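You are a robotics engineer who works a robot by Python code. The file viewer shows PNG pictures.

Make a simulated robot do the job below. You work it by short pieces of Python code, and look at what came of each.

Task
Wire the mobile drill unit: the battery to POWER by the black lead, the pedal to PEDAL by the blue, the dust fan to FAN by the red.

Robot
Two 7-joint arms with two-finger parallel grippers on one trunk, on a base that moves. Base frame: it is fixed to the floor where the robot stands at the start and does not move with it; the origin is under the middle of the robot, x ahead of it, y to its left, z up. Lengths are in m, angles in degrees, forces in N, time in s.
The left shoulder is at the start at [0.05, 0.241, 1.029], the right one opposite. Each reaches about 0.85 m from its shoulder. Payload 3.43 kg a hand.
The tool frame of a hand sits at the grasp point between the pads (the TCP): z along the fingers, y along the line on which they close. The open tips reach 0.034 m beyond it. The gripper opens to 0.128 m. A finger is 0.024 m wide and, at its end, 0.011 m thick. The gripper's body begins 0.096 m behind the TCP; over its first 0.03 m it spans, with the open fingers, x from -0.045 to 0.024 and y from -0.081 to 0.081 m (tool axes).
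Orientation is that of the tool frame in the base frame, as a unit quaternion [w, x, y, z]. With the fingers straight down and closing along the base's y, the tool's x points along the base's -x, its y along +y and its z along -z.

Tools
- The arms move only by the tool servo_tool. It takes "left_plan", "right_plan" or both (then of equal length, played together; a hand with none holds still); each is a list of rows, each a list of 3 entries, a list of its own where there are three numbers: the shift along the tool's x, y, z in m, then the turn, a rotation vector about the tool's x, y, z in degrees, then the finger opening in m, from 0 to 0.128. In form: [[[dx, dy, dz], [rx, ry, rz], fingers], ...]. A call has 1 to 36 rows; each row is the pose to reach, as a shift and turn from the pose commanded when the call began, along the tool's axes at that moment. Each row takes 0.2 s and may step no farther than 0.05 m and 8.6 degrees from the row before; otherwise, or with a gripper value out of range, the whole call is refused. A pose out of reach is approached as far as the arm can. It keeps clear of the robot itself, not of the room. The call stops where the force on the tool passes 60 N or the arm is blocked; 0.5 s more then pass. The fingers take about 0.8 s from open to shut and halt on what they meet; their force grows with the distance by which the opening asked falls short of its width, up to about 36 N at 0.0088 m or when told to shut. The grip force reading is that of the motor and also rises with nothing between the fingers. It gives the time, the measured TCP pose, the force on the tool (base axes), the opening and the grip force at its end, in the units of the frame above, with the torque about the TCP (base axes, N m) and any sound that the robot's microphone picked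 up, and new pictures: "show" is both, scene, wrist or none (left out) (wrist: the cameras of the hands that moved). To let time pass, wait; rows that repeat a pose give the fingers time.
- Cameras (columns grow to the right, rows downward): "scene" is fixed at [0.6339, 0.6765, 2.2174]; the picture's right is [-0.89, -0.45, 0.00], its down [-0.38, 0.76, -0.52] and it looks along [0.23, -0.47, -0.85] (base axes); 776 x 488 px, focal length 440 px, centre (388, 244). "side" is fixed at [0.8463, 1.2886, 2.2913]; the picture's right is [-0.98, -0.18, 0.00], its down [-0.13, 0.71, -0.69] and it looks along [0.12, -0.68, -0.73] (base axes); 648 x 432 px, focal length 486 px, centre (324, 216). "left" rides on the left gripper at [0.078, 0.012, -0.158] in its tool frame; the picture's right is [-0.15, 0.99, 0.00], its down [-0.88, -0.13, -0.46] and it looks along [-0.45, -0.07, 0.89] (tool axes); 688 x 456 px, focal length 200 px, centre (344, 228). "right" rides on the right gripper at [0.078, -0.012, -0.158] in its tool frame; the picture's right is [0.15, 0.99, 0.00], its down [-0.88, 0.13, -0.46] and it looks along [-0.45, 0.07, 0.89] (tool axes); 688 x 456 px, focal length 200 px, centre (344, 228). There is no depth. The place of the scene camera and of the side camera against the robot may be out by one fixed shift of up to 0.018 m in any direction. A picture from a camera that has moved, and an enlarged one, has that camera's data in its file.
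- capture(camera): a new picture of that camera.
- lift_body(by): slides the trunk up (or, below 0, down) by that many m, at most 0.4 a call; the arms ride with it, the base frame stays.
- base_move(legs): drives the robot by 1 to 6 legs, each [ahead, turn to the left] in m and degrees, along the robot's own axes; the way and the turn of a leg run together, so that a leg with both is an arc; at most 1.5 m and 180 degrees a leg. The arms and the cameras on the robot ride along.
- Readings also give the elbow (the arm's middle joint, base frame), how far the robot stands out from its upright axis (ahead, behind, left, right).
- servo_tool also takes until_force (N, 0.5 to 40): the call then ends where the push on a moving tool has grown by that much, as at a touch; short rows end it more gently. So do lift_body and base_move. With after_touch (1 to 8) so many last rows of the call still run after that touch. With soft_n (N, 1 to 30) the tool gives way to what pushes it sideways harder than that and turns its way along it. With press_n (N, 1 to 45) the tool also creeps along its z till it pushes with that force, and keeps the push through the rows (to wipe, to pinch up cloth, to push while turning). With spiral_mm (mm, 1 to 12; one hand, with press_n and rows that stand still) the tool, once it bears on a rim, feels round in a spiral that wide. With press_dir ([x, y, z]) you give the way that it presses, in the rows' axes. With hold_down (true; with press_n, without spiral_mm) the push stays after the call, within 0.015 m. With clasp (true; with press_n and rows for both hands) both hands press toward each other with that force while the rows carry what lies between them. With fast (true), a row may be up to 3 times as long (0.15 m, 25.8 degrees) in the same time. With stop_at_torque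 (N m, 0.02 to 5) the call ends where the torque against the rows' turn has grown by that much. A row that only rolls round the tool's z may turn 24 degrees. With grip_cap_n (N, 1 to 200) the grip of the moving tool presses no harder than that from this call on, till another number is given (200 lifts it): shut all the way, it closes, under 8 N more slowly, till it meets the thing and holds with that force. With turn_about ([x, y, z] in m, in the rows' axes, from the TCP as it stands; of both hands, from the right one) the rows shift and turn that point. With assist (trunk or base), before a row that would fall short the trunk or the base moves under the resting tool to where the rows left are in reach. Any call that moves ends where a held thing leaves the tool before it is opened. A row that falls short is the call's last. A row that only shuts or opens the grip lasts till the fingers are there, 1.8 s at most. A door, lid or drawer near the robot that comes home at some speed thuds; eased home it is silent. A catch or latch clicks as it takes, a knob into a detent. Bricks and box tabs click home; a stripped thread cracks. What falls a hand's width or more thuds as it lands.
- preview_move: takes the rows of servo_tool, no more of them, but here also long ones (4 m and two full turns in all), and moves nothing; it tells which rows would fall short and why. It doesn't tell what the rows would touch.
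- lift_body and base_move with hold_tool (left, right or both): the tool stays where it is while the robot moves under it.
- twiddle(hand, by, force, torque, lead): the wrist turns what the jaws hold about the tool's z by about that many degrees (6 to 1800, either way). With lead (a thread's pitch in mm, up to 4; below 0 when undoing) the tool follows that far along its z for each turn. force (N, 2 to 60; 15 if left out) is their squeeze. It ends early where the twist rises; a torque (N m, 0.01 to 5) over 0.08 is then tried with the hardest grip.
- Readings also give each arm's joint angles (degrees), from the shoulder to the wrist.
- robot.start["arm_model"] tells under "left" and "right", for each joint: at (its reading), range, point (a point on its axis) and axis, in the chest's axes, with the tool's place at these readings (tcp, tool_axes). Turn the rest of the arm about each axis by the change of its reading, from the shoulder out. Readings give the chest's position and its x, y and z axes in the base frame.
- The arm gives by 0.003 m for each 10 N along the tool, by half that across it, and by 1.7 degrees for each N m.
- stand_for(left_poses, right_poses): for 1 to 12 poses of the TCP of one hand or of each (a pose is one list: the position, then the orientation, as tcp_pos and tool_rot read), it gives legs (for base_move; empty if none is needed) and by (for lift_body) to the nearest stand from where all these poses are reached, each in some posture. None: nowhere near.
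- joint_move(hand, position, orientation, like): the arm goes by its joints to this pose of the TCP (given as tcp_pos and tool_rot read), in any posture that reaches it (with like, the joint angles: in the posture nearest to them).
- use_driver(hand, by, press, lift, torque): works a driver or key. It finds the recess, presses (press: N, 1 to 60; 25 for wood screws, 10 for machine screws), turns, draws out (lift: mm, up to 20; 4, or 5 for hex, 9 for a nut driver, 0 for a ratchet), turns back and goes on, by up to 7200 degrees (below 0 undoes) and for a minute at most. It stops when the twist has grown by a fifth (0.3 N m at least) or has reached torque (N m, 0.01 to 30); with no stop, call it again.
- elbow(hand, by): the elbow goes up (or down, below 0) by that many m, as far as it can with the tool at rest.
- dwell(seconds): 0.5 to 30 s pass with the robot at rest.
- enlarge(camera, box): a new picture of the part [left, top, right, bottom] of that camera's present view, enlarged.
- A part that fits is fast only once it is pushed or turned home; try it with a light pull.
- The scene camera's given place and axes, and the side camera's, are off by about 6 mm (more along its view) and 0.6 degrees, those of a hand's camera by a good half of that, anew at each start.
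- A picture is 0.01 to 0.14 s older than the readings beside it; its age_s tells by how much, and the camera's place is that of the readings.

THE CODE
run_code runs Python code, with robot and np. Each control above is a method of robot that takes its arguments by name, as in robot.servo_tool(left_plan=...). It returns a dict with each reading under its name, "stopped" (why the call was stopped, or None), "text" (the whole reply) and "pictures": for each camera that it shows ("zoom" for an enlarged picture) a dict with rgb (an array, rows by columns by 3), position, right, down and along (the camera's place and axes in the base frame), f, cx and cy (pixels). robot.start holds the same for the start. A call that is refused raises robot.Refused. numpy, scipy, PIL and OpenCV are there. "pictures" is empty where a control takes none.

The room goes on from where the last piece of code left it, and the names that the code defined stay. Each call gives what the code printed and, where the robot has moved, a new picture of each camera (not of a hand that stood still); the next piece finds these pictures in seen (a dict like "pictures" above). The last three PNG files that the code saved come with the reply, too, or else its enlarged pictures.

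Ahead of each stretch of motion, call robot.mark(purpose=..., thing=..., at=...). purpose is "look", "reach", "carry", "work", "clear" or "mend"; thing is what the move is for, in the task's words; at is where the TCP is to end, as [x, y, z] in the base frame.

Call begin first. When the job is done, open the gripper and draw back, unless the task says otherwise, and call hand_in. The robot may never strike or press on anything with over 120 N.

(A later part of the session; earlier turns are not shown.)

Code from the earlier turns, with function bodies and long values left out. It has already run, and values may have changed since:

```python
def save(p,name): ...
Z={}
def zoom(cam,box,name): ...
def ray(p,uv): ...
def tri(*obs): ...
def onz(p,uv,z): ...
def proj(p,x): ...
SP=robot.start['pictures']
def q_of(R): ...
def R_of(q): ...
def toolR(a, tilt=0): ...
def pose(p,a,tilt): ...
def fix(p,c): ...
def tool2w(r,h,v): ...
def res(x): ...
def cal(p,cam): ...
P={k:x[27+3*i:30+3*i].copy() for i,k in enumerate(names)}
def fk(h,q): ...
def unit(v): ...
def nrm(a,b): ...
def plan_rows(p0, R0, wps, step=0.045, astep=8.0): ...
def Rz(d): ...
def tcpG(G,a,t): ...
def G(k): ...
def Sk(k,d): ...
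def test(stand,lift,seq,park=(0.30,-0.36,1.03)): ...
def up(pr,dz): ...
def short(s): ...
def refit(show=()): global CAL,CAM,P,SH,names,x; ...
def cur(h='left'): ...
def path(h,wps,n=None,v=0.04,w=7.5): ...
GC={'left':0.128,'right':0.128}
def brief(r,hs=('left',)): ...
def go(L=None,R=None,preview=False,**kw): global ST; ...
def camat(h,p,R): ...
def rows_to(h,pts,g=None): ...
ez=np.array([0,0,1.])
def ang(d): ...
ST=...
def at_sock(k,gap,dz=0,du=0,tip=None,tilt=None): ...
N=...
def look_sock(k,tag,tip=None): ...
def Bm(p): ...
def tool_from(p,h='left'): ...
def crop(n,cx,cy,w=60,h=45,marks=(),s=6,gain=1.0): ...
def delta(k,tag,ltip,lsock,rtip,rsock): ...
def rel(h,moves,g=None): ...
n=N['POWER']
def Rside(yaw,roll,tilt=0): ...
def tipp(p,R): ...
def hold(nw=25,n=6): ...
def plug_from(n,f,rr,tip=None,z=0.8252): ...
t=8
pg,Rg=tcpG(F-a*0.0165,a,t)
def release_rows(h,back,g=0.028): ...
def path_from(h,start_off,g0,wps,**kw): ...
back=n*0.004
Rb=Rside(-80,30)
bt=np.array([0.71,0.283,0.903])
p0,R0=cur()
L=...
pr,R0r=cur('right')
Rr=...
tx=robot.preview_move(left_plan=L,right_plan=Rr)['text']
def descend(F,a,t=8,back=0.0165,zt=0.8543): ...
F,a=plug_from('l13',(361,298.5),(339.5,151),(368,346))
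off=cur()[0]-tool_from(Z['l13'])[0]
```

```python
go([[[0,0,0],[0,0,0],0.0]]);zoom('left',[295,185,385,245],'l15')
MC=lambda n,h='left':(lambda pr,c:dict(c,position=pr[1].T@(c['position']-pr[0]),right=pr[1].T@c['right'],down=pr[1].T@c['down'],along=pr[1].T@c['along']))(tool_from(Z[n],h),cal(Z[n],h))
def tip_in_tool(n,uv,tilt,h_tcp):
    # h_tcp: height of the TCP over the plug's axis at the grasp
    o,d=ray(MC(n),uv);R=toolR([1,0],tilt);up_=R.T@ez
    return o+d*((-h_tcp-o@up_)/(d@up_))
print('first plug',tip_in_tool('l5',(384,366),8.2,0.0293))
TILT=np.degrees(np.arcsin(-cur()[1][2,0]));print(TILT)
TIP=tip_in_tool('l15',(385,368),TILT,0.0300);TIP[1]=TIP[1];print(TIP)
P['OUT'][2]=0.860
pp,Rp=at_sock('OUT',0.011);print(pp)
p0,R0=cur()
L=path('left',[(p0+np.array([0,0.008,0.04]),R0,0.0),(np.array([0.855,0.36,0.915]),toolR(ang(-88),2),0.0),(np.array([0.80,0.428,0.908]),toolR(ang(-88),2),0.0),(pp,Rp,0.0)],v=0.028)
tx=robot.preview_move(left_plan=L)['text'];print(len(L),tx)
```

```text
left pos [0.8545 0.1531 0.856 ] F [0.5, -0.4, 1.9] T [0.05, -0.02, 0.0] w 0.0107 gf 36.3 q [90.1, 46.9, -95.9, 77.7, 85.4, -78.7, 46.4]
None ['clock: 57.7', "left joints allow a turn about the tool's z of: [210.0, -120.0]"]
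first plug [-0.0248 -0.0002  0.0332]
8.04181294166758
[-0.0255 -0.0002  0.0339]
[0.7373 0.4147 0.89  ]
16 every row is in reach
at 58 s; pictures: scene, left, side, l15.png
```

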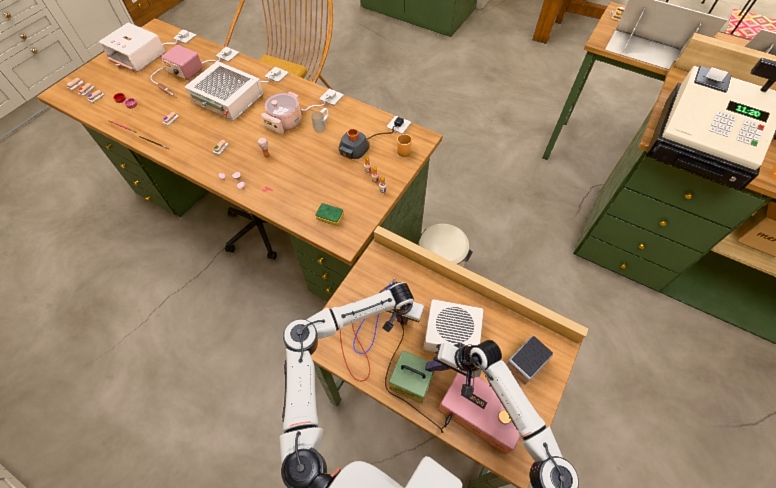

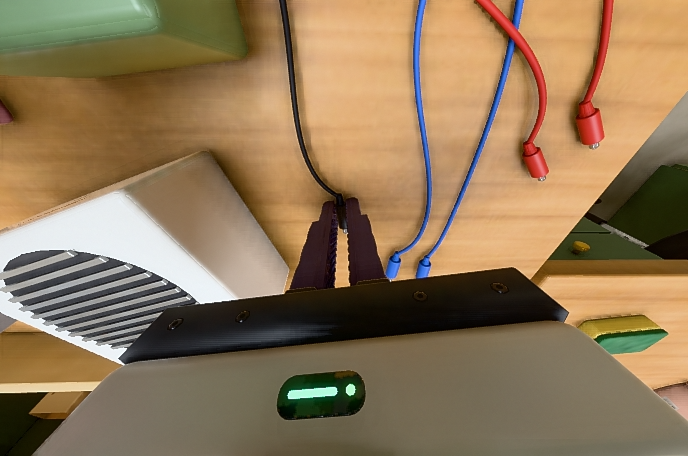

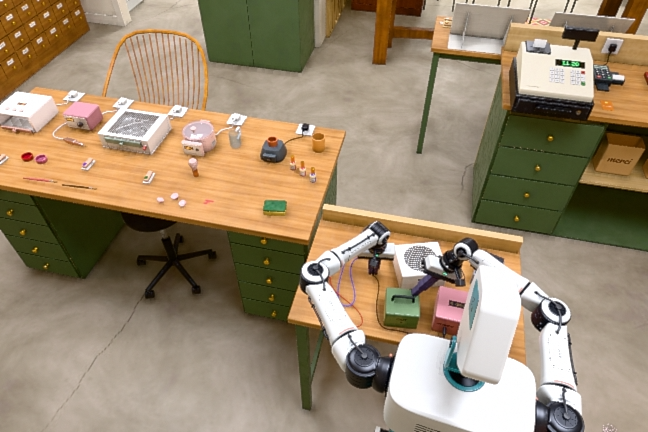

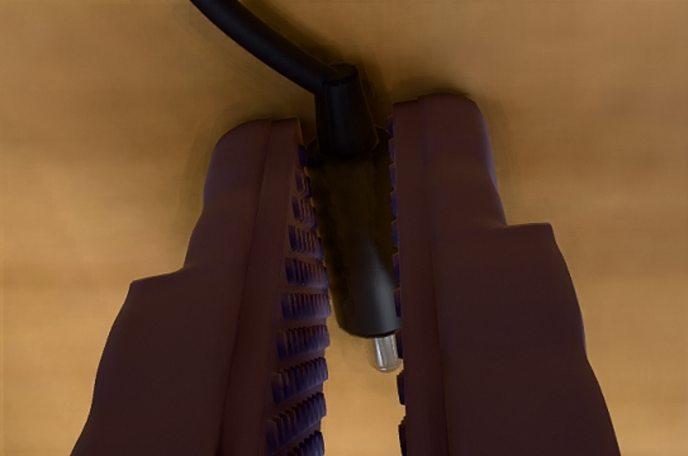

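```python
zoom('scene',[380,320,510,405],'c16')
import cv2
def shift(n0,n1,x,y,w=22):
    A=np.asarray(Z[n0]['rgb']).astype('float32');B=np.asarray(Z[n1]['rgb']).astype('float32')
    m=cv2.matchTemplate(B[max(0,y-w-40):y+w+40,max(0,x-w-40):x+w+40],A[y-w:y+w,x-w:x+w],cv2.TM_CCOEFF_NORMED);_,mx,_,l=cv2.minMaxLoc(m)
    return (l[0]+max(0,x-w-40)-(x-w),l[1]+max(0,y-w-40)-(y-w),round(mx,2))
sh=[shift('c_bat','c16',*uv) for uv in[(149,175),(69,356),(265,447),(146,270)]];print(sh)
if max(abs(s[0])+abs(s[1]) for s in sh[:2])<=5:
    robot.mark(purpose='carry',thing='black lead',at=pp.tolist())
    go(L);brief(ST,['right']);zoom('left',[295,200,385,260],'l17');c=cal(Z['l17'],'left');print(proj(c,P['OUT']))
```

```text
[(-3, -1, 0.95), (4, 3, 0.75), (0, -2, 0.99), (-3, -1, 0.98)]
at 58 s; pictures: c16.png
```

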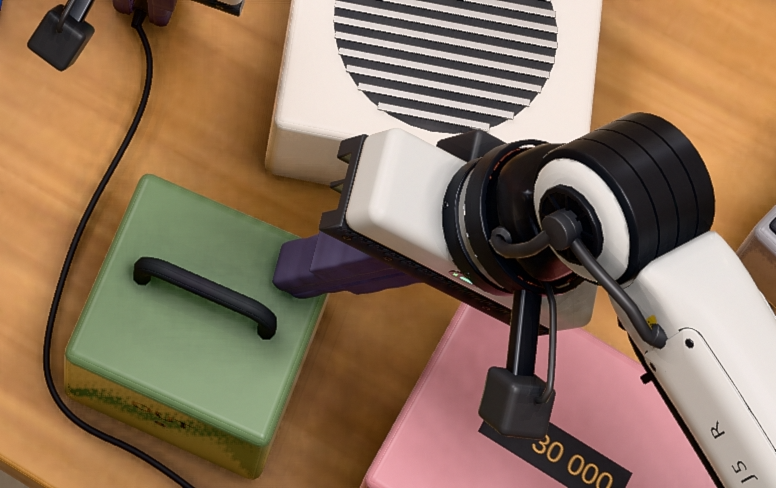

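```python
N['OUT']=Rz(0.6)@N['OUT'];P['OUT']=P['OUT']+np.array([0.0007,0,0])
pp,Rp=at_sock('OUT',0.010)
L=path('left',[(p0+np.array([0,0.008,0.04]),R0,0.0),(np.array([0.855,0.36,0.915]),toolR(ang(-88),2),0.0),(np.array([0.80,0.428,0.908]),toolR(ang(-88),2),0.0),(pp,Rp,0.0)],v=0.028)
robot.mark(purpose='carry',thing='black lead',at=pp.tolist())
go(L);brief(ST,['right']);zoom('left',[295,200,385,260],'l17');c=cal(Z['l17'],'left');print(pp,tool_from(Z['l17'])[0],proj(c,P['OUT']))
```

```text
left pos [0.737  0.4141 0.8891] F [-0.5, 0.1, 0.8] T [-0.01, 0.0, 0.03] w 0.0107 gf 36.1 q [93.9, 49.2, -94.5, 136.3, 82.8, -88.2, 98.9]
None ['clock: 61.4', "left joints allow a turn about the tool's z of: [270.0, -70.0]"]
right pos [0.6914 0.2813 0.9396] F [-1.9, -0.8, 3.4] T [0.01, 0.05, -0.01] w 0.0 gf 26.9 q [89.0, 0.0, -84.3, 63.8, -72.5, 74.2, -136.8]
None ['clock: 61.4', "left joints allow a turn about the tool's z of: [270.0, -70.0]"]
[0.7376 0.4137 0.89  ] [0.7356 0.4143 0.8907] [410.1459 309.4747]
at 61 s; pictures: scene, left, side, l17.png
```

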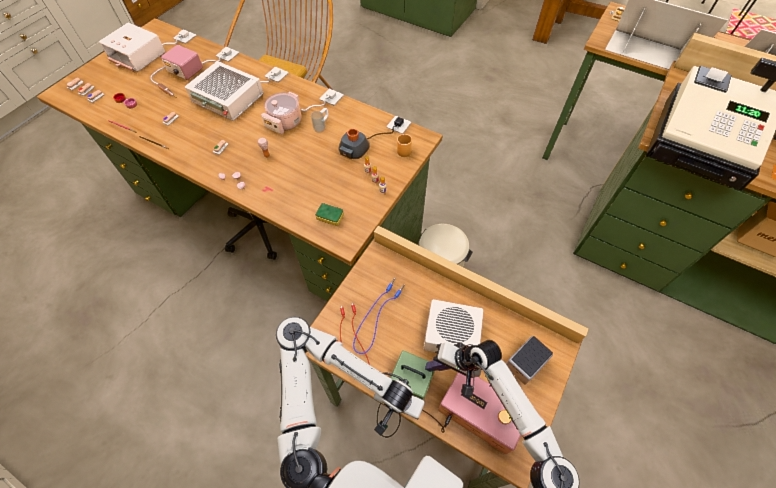

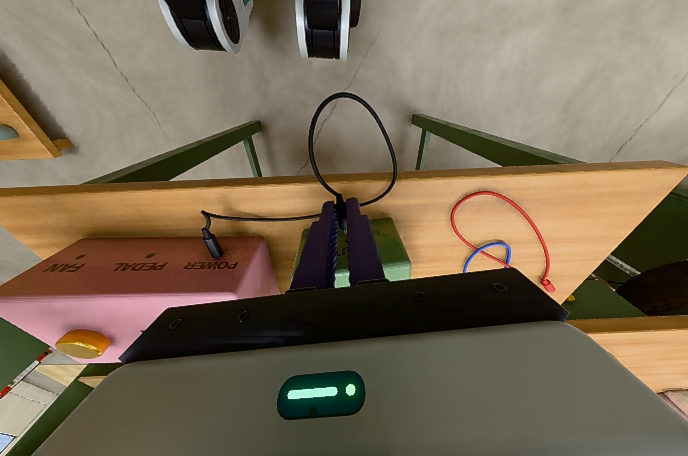

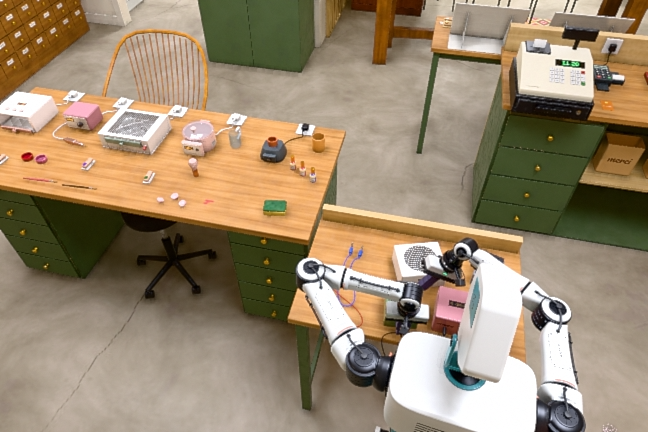

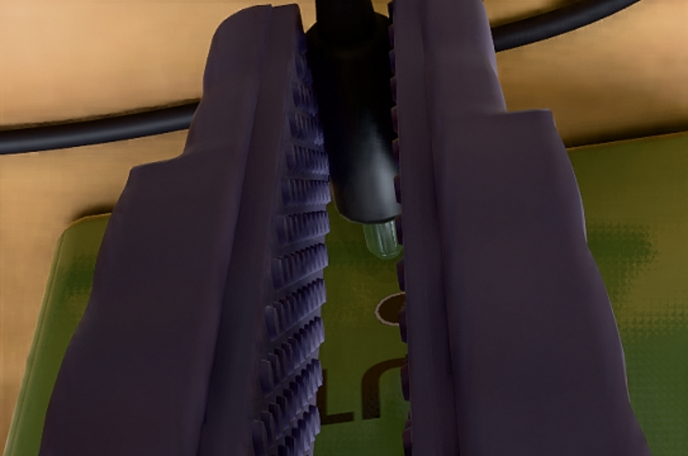

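```python
def mono(n,uv,tip,dz=0.0):
    """socket relative to the pin, taking the socket to be dz above the pin's height"""
    o,d=ray(MC(n),uv);R=toolR([1,0],TILT);up_=R.T@ez
    s=o+d*(((tip-o)@up_+dz)/(d@up_));v=R@(s-tip)
    print('gap %.1f, tool-y offset %.1f mm'%(v[0]*1e3,v[1]*1e3));return v[0],v[1]
print('check on POWER');mono('l8',(382,276),tip_in_tool('l8',(385,253),8.2,0.0293),0.0004)
robot.mark(purpose='work',thing='battery (hold it steady)',at=cur('right')[0].tolist())
hold(25,4);brief(ST)
zoom('left',[295,200,385,260],'l18');print(tool_from(Z['l18'])[0])
crop('l18',390,285,60,60,[(385,254),(401.5,308)],s=6,gain=2).save('b.png')
```

```text
check on POWER
gap 3.5, tool-y offset -1.0 mm
right pos [0.691  0.2814 0.9393] F [-4.3, 0.8, 24.8] T [0.14, -0.02, 0.0] w 0.0 gf 26.7 q [88.6, 0.3, -84.2, 63.9, -72.5, 73.7, -137.3]
None ['clock: 62.4', "right joints allow a turn about the tool's z of: [340.0, -30.0]"]
left pos [0.7361 0.4155 0.8902] F [-0.5, 0.5, -0.1] T [-0.02, -0.02, -0.02] w 0.0107 gf 36.7 q [93.8, 49.3, -94.6, 136.4, 82.7, -88.2, 98.8]
None ['clock: 62.4', "right joints allow a turn about the tool's z of: [340.0, -30.0]"]
[0.7362 0.4168 0.8901]
at 62 s; pictures: scene, side, l18.png, b.png
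```

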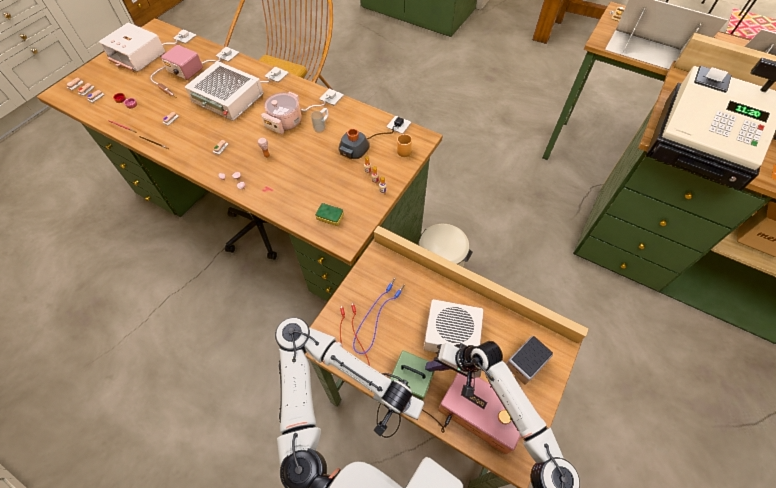

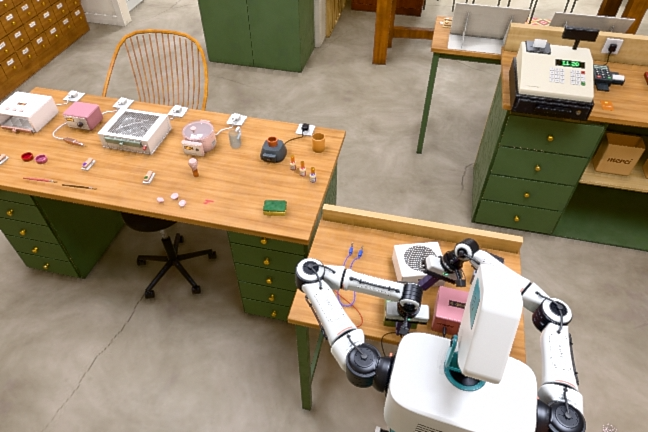

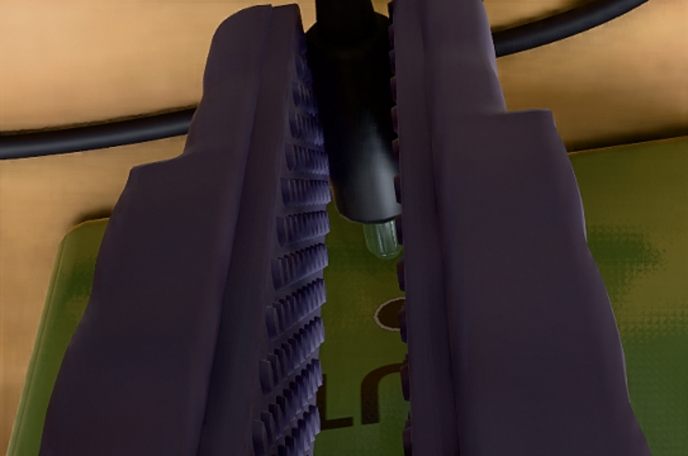

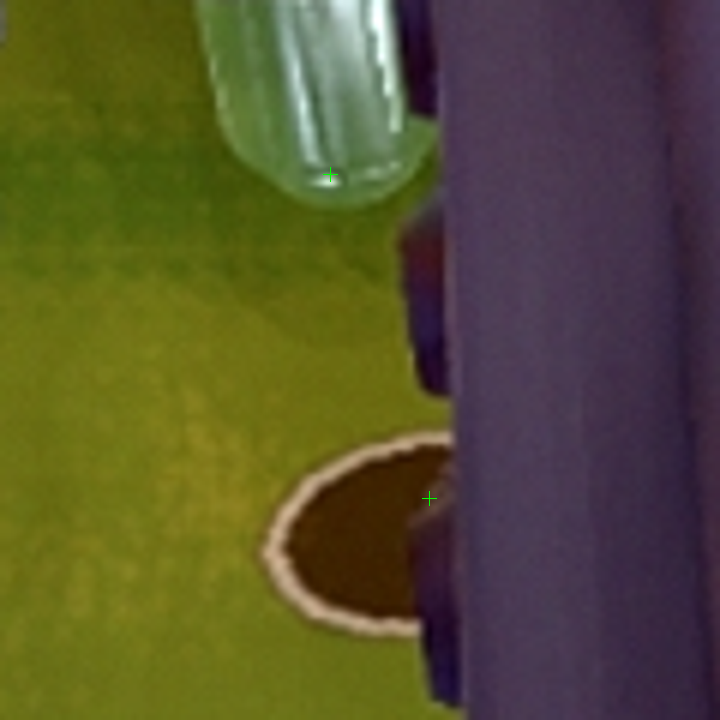

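```python
def push(gap,dy,pin,dz=0.0,extra=0.0065,uf=20):
    p0,R0=cur();axw=unit([-R0[0,0],-R0[1,0],0]);yw=np.cross(ez,axw)
    lat=yw*dy+ez*dz;S=[];s=0
    while s<gap+pin+extra-1e-6:
        st=0.004 if s<gap-0.006 else 0.002 if s<gap+0.004 else 0.004 if s<gap+pin-0.008 else 0.0015
        s=min(s+st,gap+pin+extra);S.append(s)
    print(len(S),'rows');return go(rel('left',[lat*min(1,(i+1)/2)+axw*s for i,s in enumerate(S)]),until_force=uf)
gap,dy=mono('l18',(401,314),TIP)
robot.mark(purpose='work',thing='black lead into the battery',at=(cur()[0]-N['OUT']*(gap+0.009)).tolist())
push(gap,dy,0.009);brief(ST,['right']);zoom('left',[295,200,385,260],'l19')
```

```text
gap 10.8, tool-y offset 0.7 mm
13 rows
left pos [0.7386 0.3941 0.8899] F [0.0, 9.2, 1.2] T [0.25, 0.06, -0.03] w 0.0107 gf 36.2 q [93.3, 50.1, -94.3, 131.8, 83.1, -87.5, 93.4]
None ['clock: 65.3', "left joints allow a turn about the tool's z of: [260.0, -80.0]", 'heard: snap']
right pos [0.6913 0.2796 0.9399] F [-1.9, -0.1, 25.3] T [0.15, -0.11, -0.12] w 0.0 gf 26.9 q [88.5, 0.4, -84.2, 63.9, -72.7, 73.3, -137.1]
None ['clock: 65.3', "left joints allow a turn about the tool's z of: [260.0, -80.0]", 'heard: snap']
at 65 s; pictures: scene, left, side, l19.png
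```

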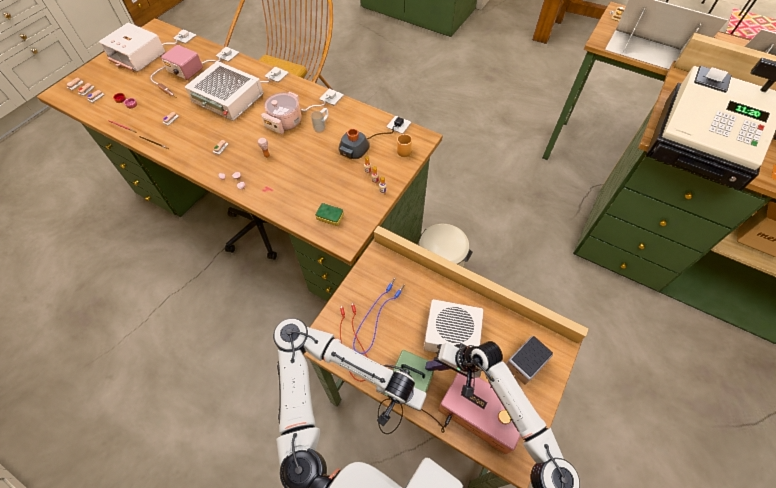

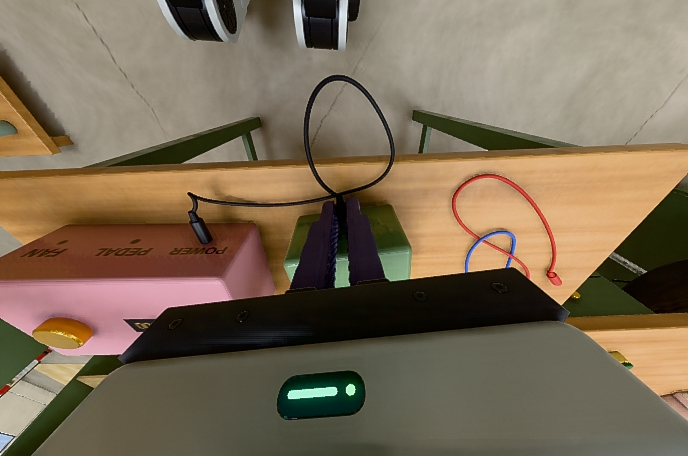

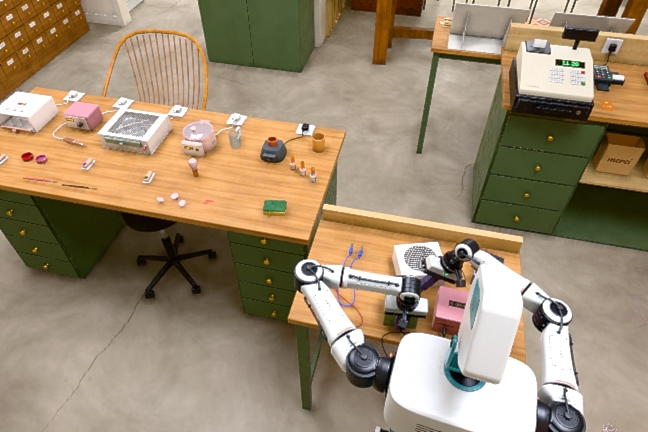

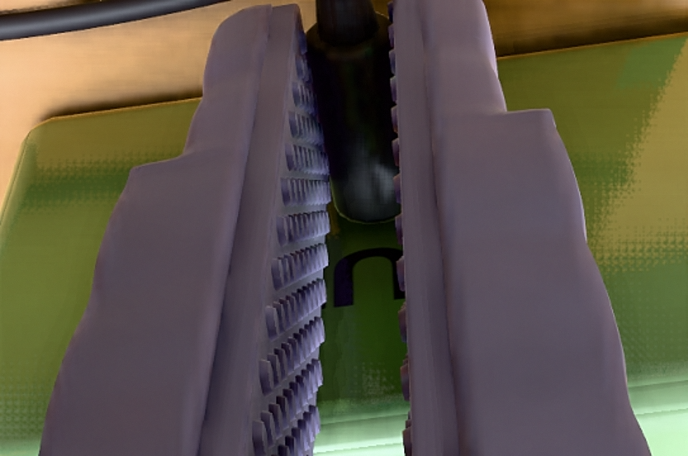

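```python
zoom('scene',[470,305,600,387],'c20');zoom('scene',[420,365,550,460],'c21');zoom('left',[20,195,260,360],'l20')
cl=cal(robot.capture(camera='left')['pictures']['left'],'left');cc=cal(SP['scene'],'scene')
print('loop apex',tri((cl,(340,76)),(cc,(386,432))))
```

```text
loop apex (array([0.7474, 0.4939, 0.8314]), [2.8, 2.8])
at 65 s; pictures: c20.png, c21.png, l20.png
```

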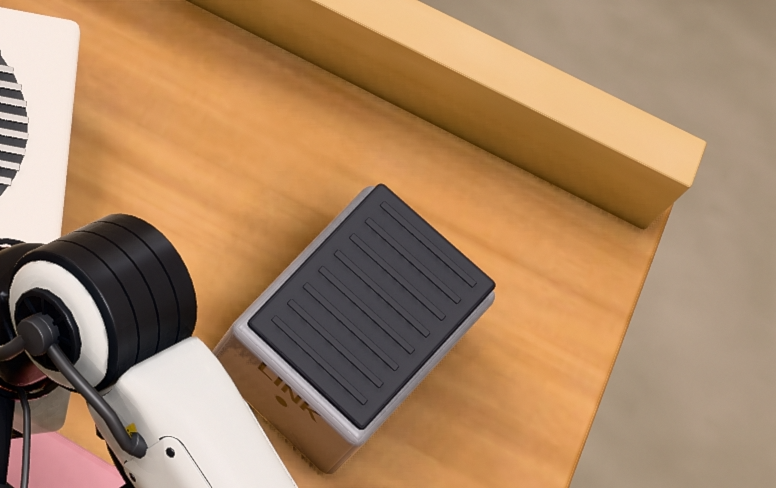

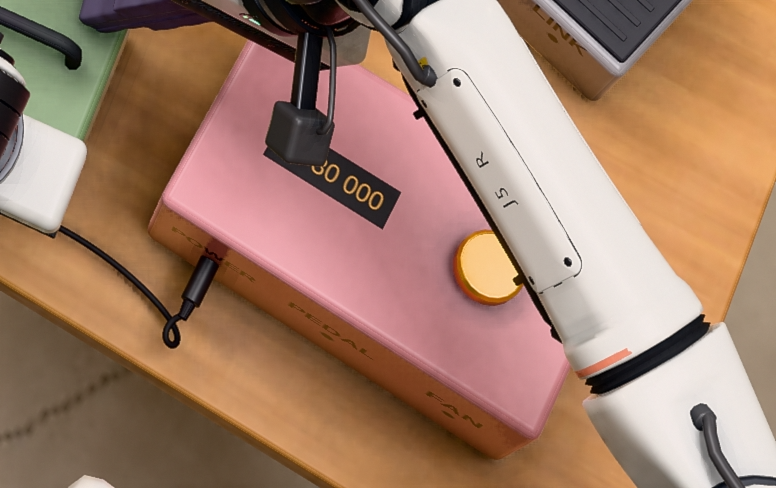

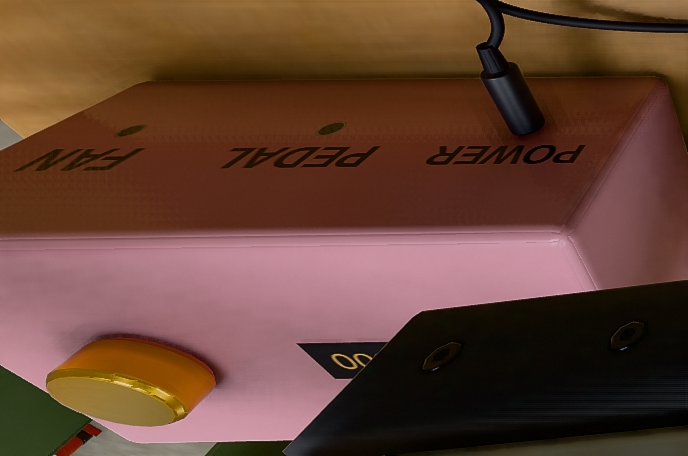

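```python
def rigid(A,B):
    A=np.array(A)[:,:2];B=np.array(B)[:,:2];a=A-A.mean(0);b=B-B.mean(0)
    th=np.arctan2((a[:,0]*b[:,1]-a[:,1]*b[:,0]).sum(),(a*b).sum());R=Rz(np.degrees(th))
    t_=np.append(B.mean(0),0)-R@np.append(A.mean(0),0);return R,t_,np.degrees(th)
c0,c1=cal(Z['c_unit'],'scene'),cal(Z['c21'],'scene')
pairs=[((380,236),(384,228),.9135),((396,198),(401,193),.9135),((257,166),(263,153),.9135),((160,217),(163,199),.911),((538,441),(535,438),.911),((327,345),(328,336),.86),((450,419),(447,414),.86)]
Ru,tu,th=rigid([onz(c0,a_,z) for a_,b_,z in pairs],[onz(c1,b_,z) for a_,b_,z in pairs]);print(th)
for k in('POWER','PEDAL','FAN','knob'):
    q=Ru@P[k]+tu;print(k,q-P[k]);P[k]=q
for k in('POWER','PEDAL','FAN'):N[k]=Ru@nrm('unit_tfr','unit_tfl');P[k][2]=0.86
P['LINK'][2]=P['INPUT'][2]=0.86
c=cal(Z['c20'],'scene');H=[onz(c,u_,0.881) for u_ in[(231,331),(358,446),(495,298),(366,187)]];print(np.array(H))
print('plate back',onz(c,(381,184),0.901),onz(c,(496,286),0.901), 'LINK',onz(c,(281,401),0.86),P['LINK'])
nL=unit(np.append((H[0]+H[1]-H[2]-H[3])[:2],0));print(nL,N['LINK'],np.linalg.norm(H[0]+H[1]-H[2]-H[3])/2)
N['LINK']=unit(nL+N['LINK']);nL=N['LINK'];uL=np.cross(ez,nL)
backc=(H[2]+H[3])/2;print('back centre',backc,uL)
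yawL=np.degrees(np.arctan2(-nL[1],-nL[0]));print(yawL)
Rk=Rside(yawL,40);tipk=backc-nL*(0.012+0.003)-uL*0.008;tipk[2]=0.842
pk=tipp(tipk,Rk);print(pk)
def test2(stand,seqL,seqR):
    hd=ST['robot x, y, heading'];M=Rz(hd[2]-stand[2]);o=np.array([hd[0],hd[1],0]);s=np.array([stand[0],stand[1],0])
    a_={}
    for h,seq in(('left',seqL),('right',seqR)):
        a_[h+'_plan']=plan_rows(*cur(h),[(o+M@(p-s),M@R,0.02) for p,R in seq],step=5,astep=500)
    return robot.preview_move(**a_)['text'][:330]
def Sk(k,d,t=8): return tcpG(P[k]+N[k]*(0.0165+d),-N[k],t)
for st in[(0.61,0.69,-92),(0.61,0.71,-90),(0.61,0.70,-98)]:
    print(st,test2(st,[up(G('blue2'),.1),G('blue2'),up(Sk('LINK',.04),.1),Sk('LINK',.04),Sk('LINK',-.01)],[up((pk,Rk),.12)]*2+[(pk,Rk)]*3))
```

```text
-2.361899297261698
POWER [ 0.0016 -0.008   0.    ]
PEDAL [ 0.0019 -0.0049  0.    ]
FAN [ 0.0021 -0.0018  0.    ]
knob [-0.0007 -0.0024  0.    ]
[[0.4954 0.1439 0.881 ]
 [0.4186 0.1713 0.881 ]
 [0.3777 0.0648 0.881 ]
 [0.4562 0.0366 0.881 ]]
plate back [0.4523 0.0409 0.901 ] [0.3829 0.0673 0.901 ] LINK [0.458  0.1592 0.86  ] [0.4574 0.1584 0.86  ]
[0.3506 0.9365 0.    ] [0.3593 0.9332 0.    ] 0.1142005920900322
back centre [0.417  0.0507 0.881 ] [-0.9349  0.355   0.    ]
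-110.79185495543285
[0.3987 0.0416 0.868 ]
(0.61, 0.69, -92) every row is in reach
(0.61, 0.71, -90) left hand would fall short: row 5 (row 5: the arm would meet the robot's body; short by 0.02 m and 0.0 degrees; no clear posture reaches the last pose from here; it does with the base 0.2 m ahead and 0.0 to the left; with assist the robot looks for a place from which the rows are in reach)
(0.61, 0.7, -98) every row is in reach
at 65 s; pictures: scene, side
```

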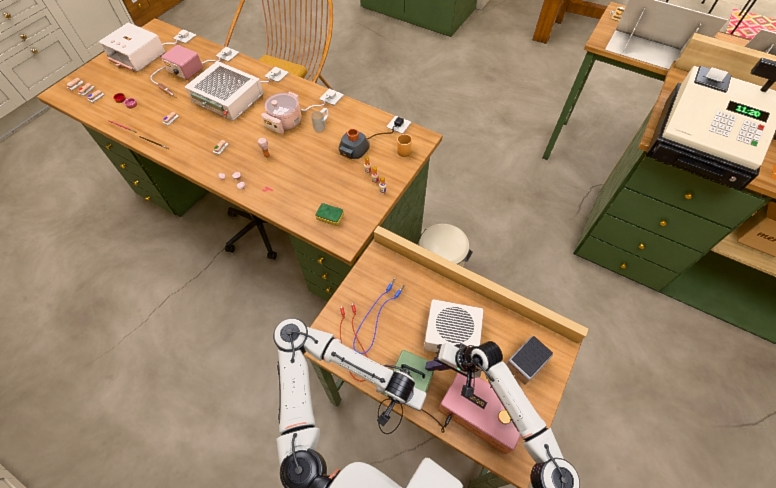

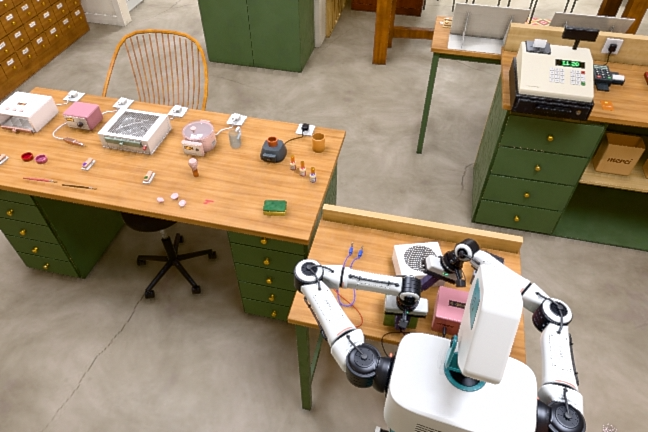

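```python
n=N['OUT'];p0,R0=cur()
robot.mark(purpose='clear',thing='black lead',at=(p0+ez*0.05).tolist())
go(release_rows('left',n*0.0045))
hd=ST['robot x, y, heading'];drv=np.append(ang(hd[2]),0)*0.08
F=P['blue2f'].copy();F[2]=0.8275;a=unit(np.append((P['blue2tip']-P['blue2r'])[:2],0));t=8
pg,Rg=tcpG(F-a*0.0165,a,t);print(pg,a)
p0,R0=cur();pr,R0r=cur('right')
L=path('left',[(p0+n*0.005+ez*0.05,R0,0.028),(np.array([0.80,0.36,0.985]),toolR(ang(-89),3),0.03),(np.array([0.90,0.22,0.955]),Rg,0.03),(pg-Rg[:,2]*0.045-drv,Rg,0.03)],v=0.034)
hov=tipp(np.array([tipk[0],tipk[1],0.94])+nL*0.012,Rk)-drv
Rr=path_from('right',ez*0.014,0.0,[(pr+ez*0.04,R0r,0.0),(np.array([0.56,0.22,0.99]),Rside(-95,35),0.0),(hov,Rk,0.0)],n=len(L))
tx=robot.preview_move(left_plan=L,right_plan=Rr)['text'];print(len(L),len(Rr),tx)
if 'every row' in tx:
    robot.mark(purpose='reach',thing='blue lead',at=pg.tolist())
    go(L,Rr)
    ST=robot.base_move(legs=[[0.08,0]]);brief(ST,['left','right']);print(ST['robot x, y, heading'])
    zoom('left',[295,172,385,232],'l22');c=cal(Z['l22'],'left');print(proj(c,F),proj(c,F-a*0.0265))
```

```text
left pos [0.7391 0.3937 0.8896] F [0.4, 0.7, 0.6] T [-0.01, 0.02, 0.01] w 0.0277 gf 0.2 q [93.3, 50.0, -94.4, 132.3, 82.4, -87.8, 94.0]
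None ['clock: 66.1', "left joints allow a turn about the tool's z of: [260.0, -80.0]"]
[0.9126 0.0686 0.8577] [-0.0102 -0.9999  0.    ]
13 13 every row is in reach
left pos [0.9249 0.1509 0.9032] F [0.4, 0.2, 0.5] T [0.0, 0.03, 0.0] w 0.0296 gf 0.1 q [91.1, 54.3, -89.6, 75.3, 86.6, -84.4, 29.0]
right pos [0.4163 0.1317 0.9695] F [0.9, -0.1, -0.2] T [0.0, 0.04, 0.0] w 0.0 gf 26.8 q [87.3, 21.4, -75.2, 43.6, -69.0, 76.5, -148.7]
None ['clock: 69.7', "left joints allow a turn about the tool's z of: [200.0, -140.0]", "right joints allow a turn about the tool's z of: [330.0, -20.0]"]
left pos [0.9129 0.0726 0.9038] F [0.4, 0.7, -0.3] T [0.01, -0.03, -0.04] w 0.0296 gf 0.0 q [91.1, 54.3, -89.6, 75.3, 86.6, -84.4, 29.0]
right pos [0.4056 0.0519 0.9697] F [0.2, -1.1, 0.1] T [0.01, -0.01, 0.02] w 0.0 gf 27.1 q [87.2, 21.8, -75.1, 44.3, -69.2, 76.1, -148.6]
None ['clock: 71.0']
[0.6064, 0.6944, -98.3]
[369.2121 270.7332] [342.3639 117.357 ]
at 71 s; pictures: scene, right, left, side, l22.png
```

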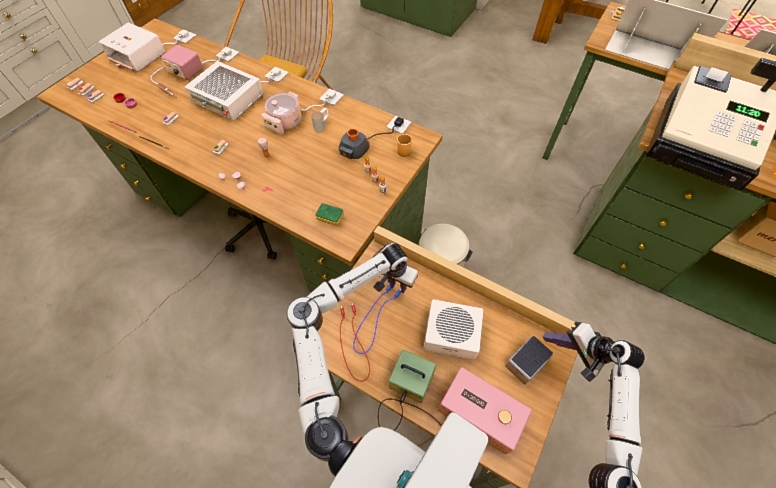

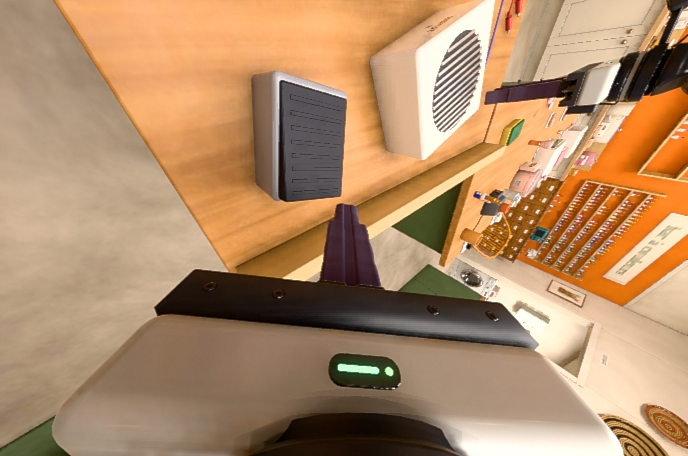

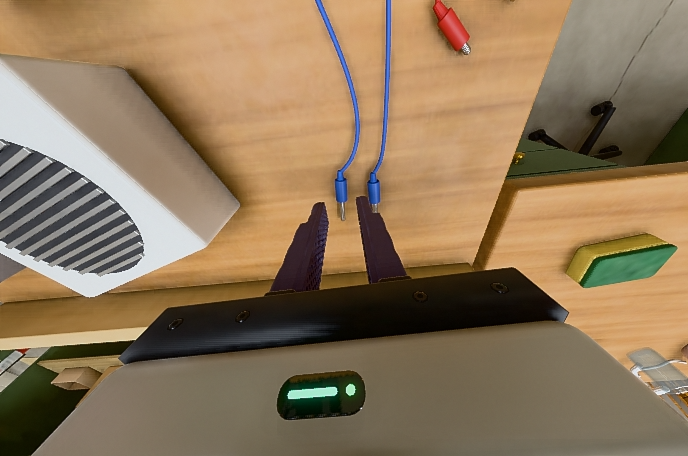

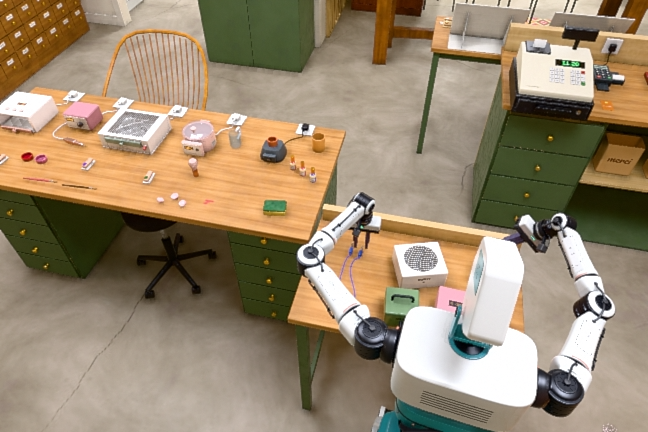

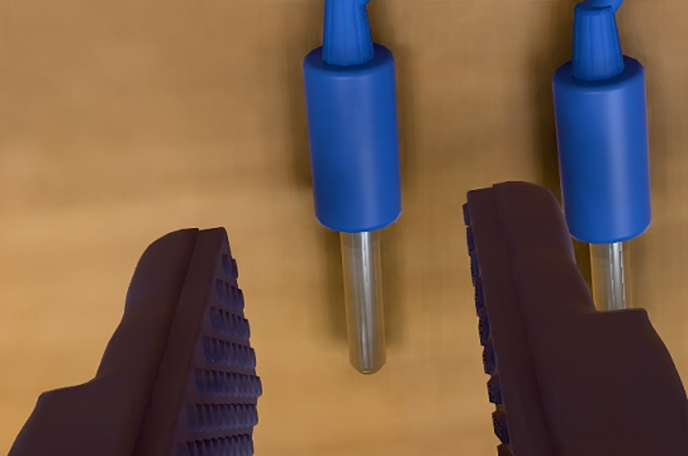

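```python
F,a=plug_from('l22',(359,212),(349,58),(368,369),z=0.8275)
F1,a1=plug_from('l22',(608,223),(598,70),z=0.8275);print(P['blue1f'],P['blue2f'])
c=cal(Z['c12'],'scene');print(onz(c,(264,58),0.8275),P['blue2tip'],onz(c,(208,17),0.8275),P['blue1tip'])
zoom('scene',[360,255,490,337],'c23');c=cal(Z['c23'],'scene');print(proj(c,P['blue1tip']),proj(c,P['blue2tip']))
zoom('right',[225,60,435,215],'r23');c=cal(Z['r23'],'right');print([proj(c,h_).round(0) for h_ in H])
print(tool_from(Z['l22'])[0],cur()[0])
```

```text
front [0.9125 0.0584 0.8275] rear [0.9152 0.0834 0.8275] dir -96.4
front [0.9507 0.0498 0.8275] rear [0.9511 0.0753 0.8275] dir -90.8
[0.9511 0.0473 0.8253] [0.9124 0.0479 0.8251]
[0.9089 0.03   0.8275] [0.912  0.0203 0.8248] [0.951  0.0205 0.8275] [0.9505 0.0197 0.825 ]
[209.244  137.1519] [266.1488 163.9187]
[array([393.,  88.]), array([173.,  21.]), array([173., 406.]), array([355., 388.])]
[0.9132 0.0722 0.9026] [0.9129 0.0726 0.9038]
at 71 s; pictures: c23.png, r23.png
```

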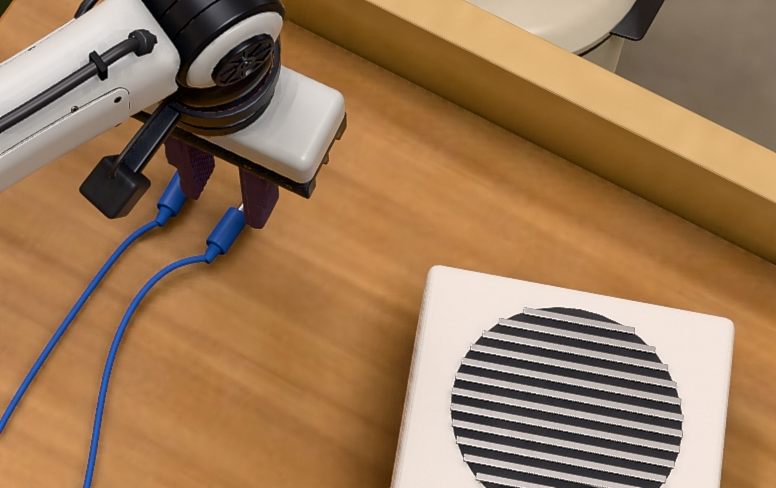

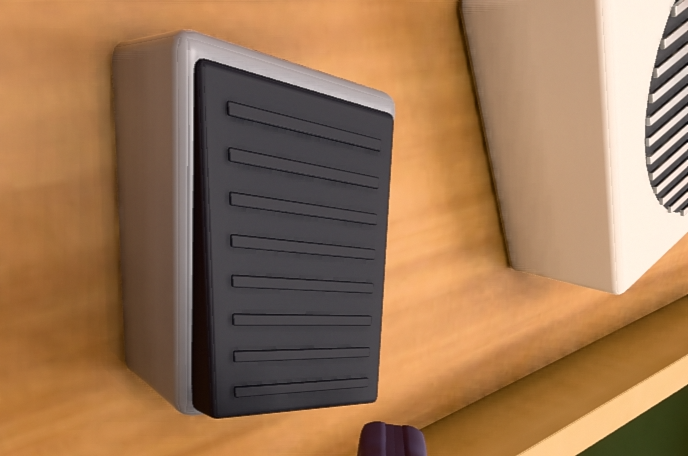

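```python
descend(F,a,zt=0.855)
zoom('left',[295,185,385,245],'l24')
if abs(cur()[0][2]-0.856)<0.0025:
    go([[[0,0,0],[0,0,0],0.0]]);zoom('left',[295,200,385,260],'l25')
```

```text
aim [0.9148 0.079  0.855 ]
left pos [0.9136 0.0782 0.8566] F [-0.1, 0.1, -0.2] T [-0.01, 0.02, 0.0] w 0.0296 gf 0.0 q [85.5, 55.6, -89.8, 76.7, 85.2, -78.6, 23.9]
None ['clock: 74.9', "left joints allow a turn about the tool's z of: [190.0, -150.0]", 'a touch in row 10; it went on from row 11']
left pos [0.9136 0.0782 0.8567] F [0.1, 0.6, 0.9] T [0.02, -0.02, 0.01] w 0.0123 gf 35.8 q [85.5, 55.6, -89.8, 76.7, 85.2, -78.7, 23.9]
None ['clock: 75.7', "left joints allow a turn about the tool's z of: [190.0, -150.0]"]
at 76 s; pictures: scene, left, side, l24.png, l25.png
```

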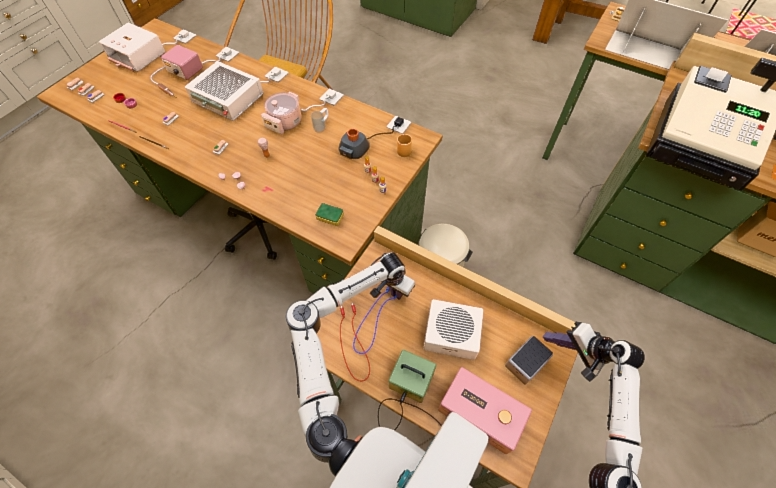

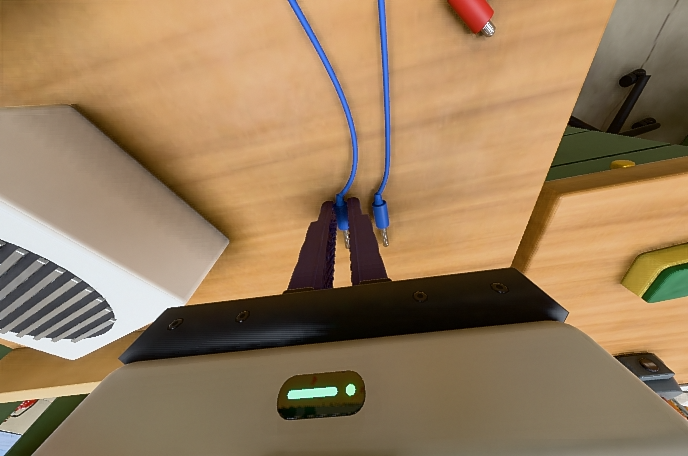

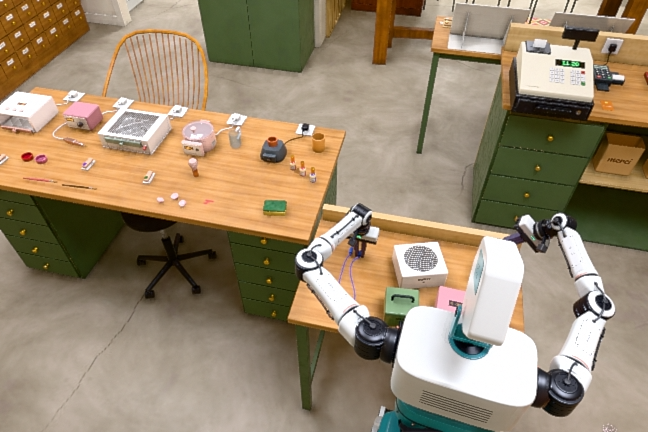

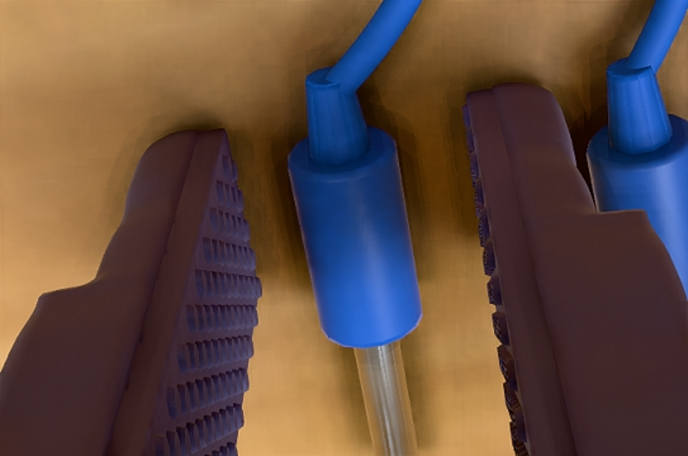

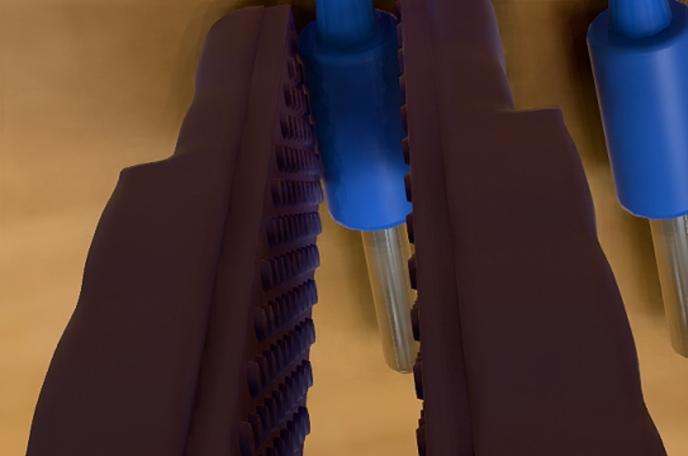

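```python
TILT=np.degrees(np.arcsin(-cur()[1][2,0]));TIP=tip_in_tool('l25',(406,368),TILT,0.029);print(TILT,TIP,tip_in_tool('l25',(371,208),TILT,0.029))
cr=cal(Z['r23'],'right');c=cal(Z['c20'],'scene')
for ur,uc in[((184,31),(358,446)),((183,413),(495,298)),((393,97),(231,331)),((217,418),(496,286)),((377,402),(381,184))]:
    q,e=tri((cr,ur),(c,uc));print(q,e,'behind centre %.1f'%((backc-q)@nL*1e3))
p0,R0=cur()
L=path('left',[(p0+np.array([-0.005,0.008,0.045]),R0,0.0),(np.array([0.85,0.16,0.975]),toolR(ang(-100),TILT),0.0),(np.array([0.72,0.22,0.985]),toolR(ang(-105),TILT),0.0)],v=0.028)
pk=tipp(tipk,Rk)
Rr=path('right',[(tipp(np.array([tipk[0],tipk[1],0.925])-nL*0.008,Rk),Rk,0.0),(tipp(tipk+ez*0.012-nL*0.006,Rk),Rk,0.0),(pk,Rk,0.0)],n=len(L))
tx=robot.preview_move(left_plan=L,right_plan=Rr)['text'];print(len(L),len(Rr),tx)
```

```text
7.883898673488331 [-0.0454 -0.0001  0.0356] [-0.0171 -0.0008  0.0316]
[0.4196 0.1703 0.8822] [1.7, 1.7] behind centre -112.7
[0.3786 0.066  0.8878] [1.7, 1.7] behind centre -0.7
[0.4956 0.1421 0.8797] [1.2, 1.2] behind centre -113.4
[0.3838 0.069  0.9077] [1.3, 1.3] behind centre -5.4
[0.4523 0.0407 0.903 ] [1.1, 1.1] behind centre -3.2
13 13 every row is in reach
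at 76 s; pictures: scene, side
```

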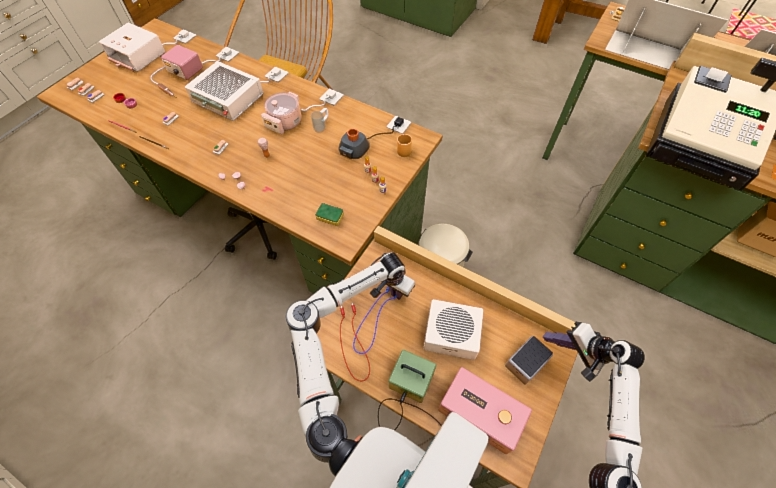

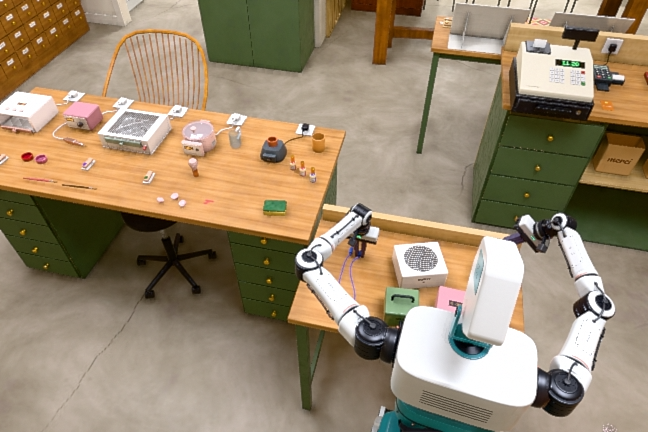

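```python
robot.mark(purpose='carry',thing='blue lead',at=at_sock('LINK',0.006)[0].tolist())
go(L,Rr);zoom('scene',[320,270,480,390],'c26')
```

```text
left pos [0.7216 0.2218 0.9826] F [-0.1, -0.2, 0.5] T [-0.01, -0.01, 0.02] w 0.0123 gf 36.4 q [98.3, 46.2, -83.7, 111.3, 92.9, -95.3, 58.8]
right pos [0.3989 0.042  0.8687] F [-0.5, -1.1, 1.5] T [0.04, 0.01, 0.04] w 0.0 gf 27.0 q [78.0, 17.4, -74.4, 33.6, -68.9, 70.5, -159.9]
None ['clock: 78.8', "left joints allow a turn about the tool's z of: [230.0, -110.0]", "right joints allow a turn about the tool's z of: [340.0, -10.0]"]
at 79 s; pictures: scene, right, left, side, c26.png
```

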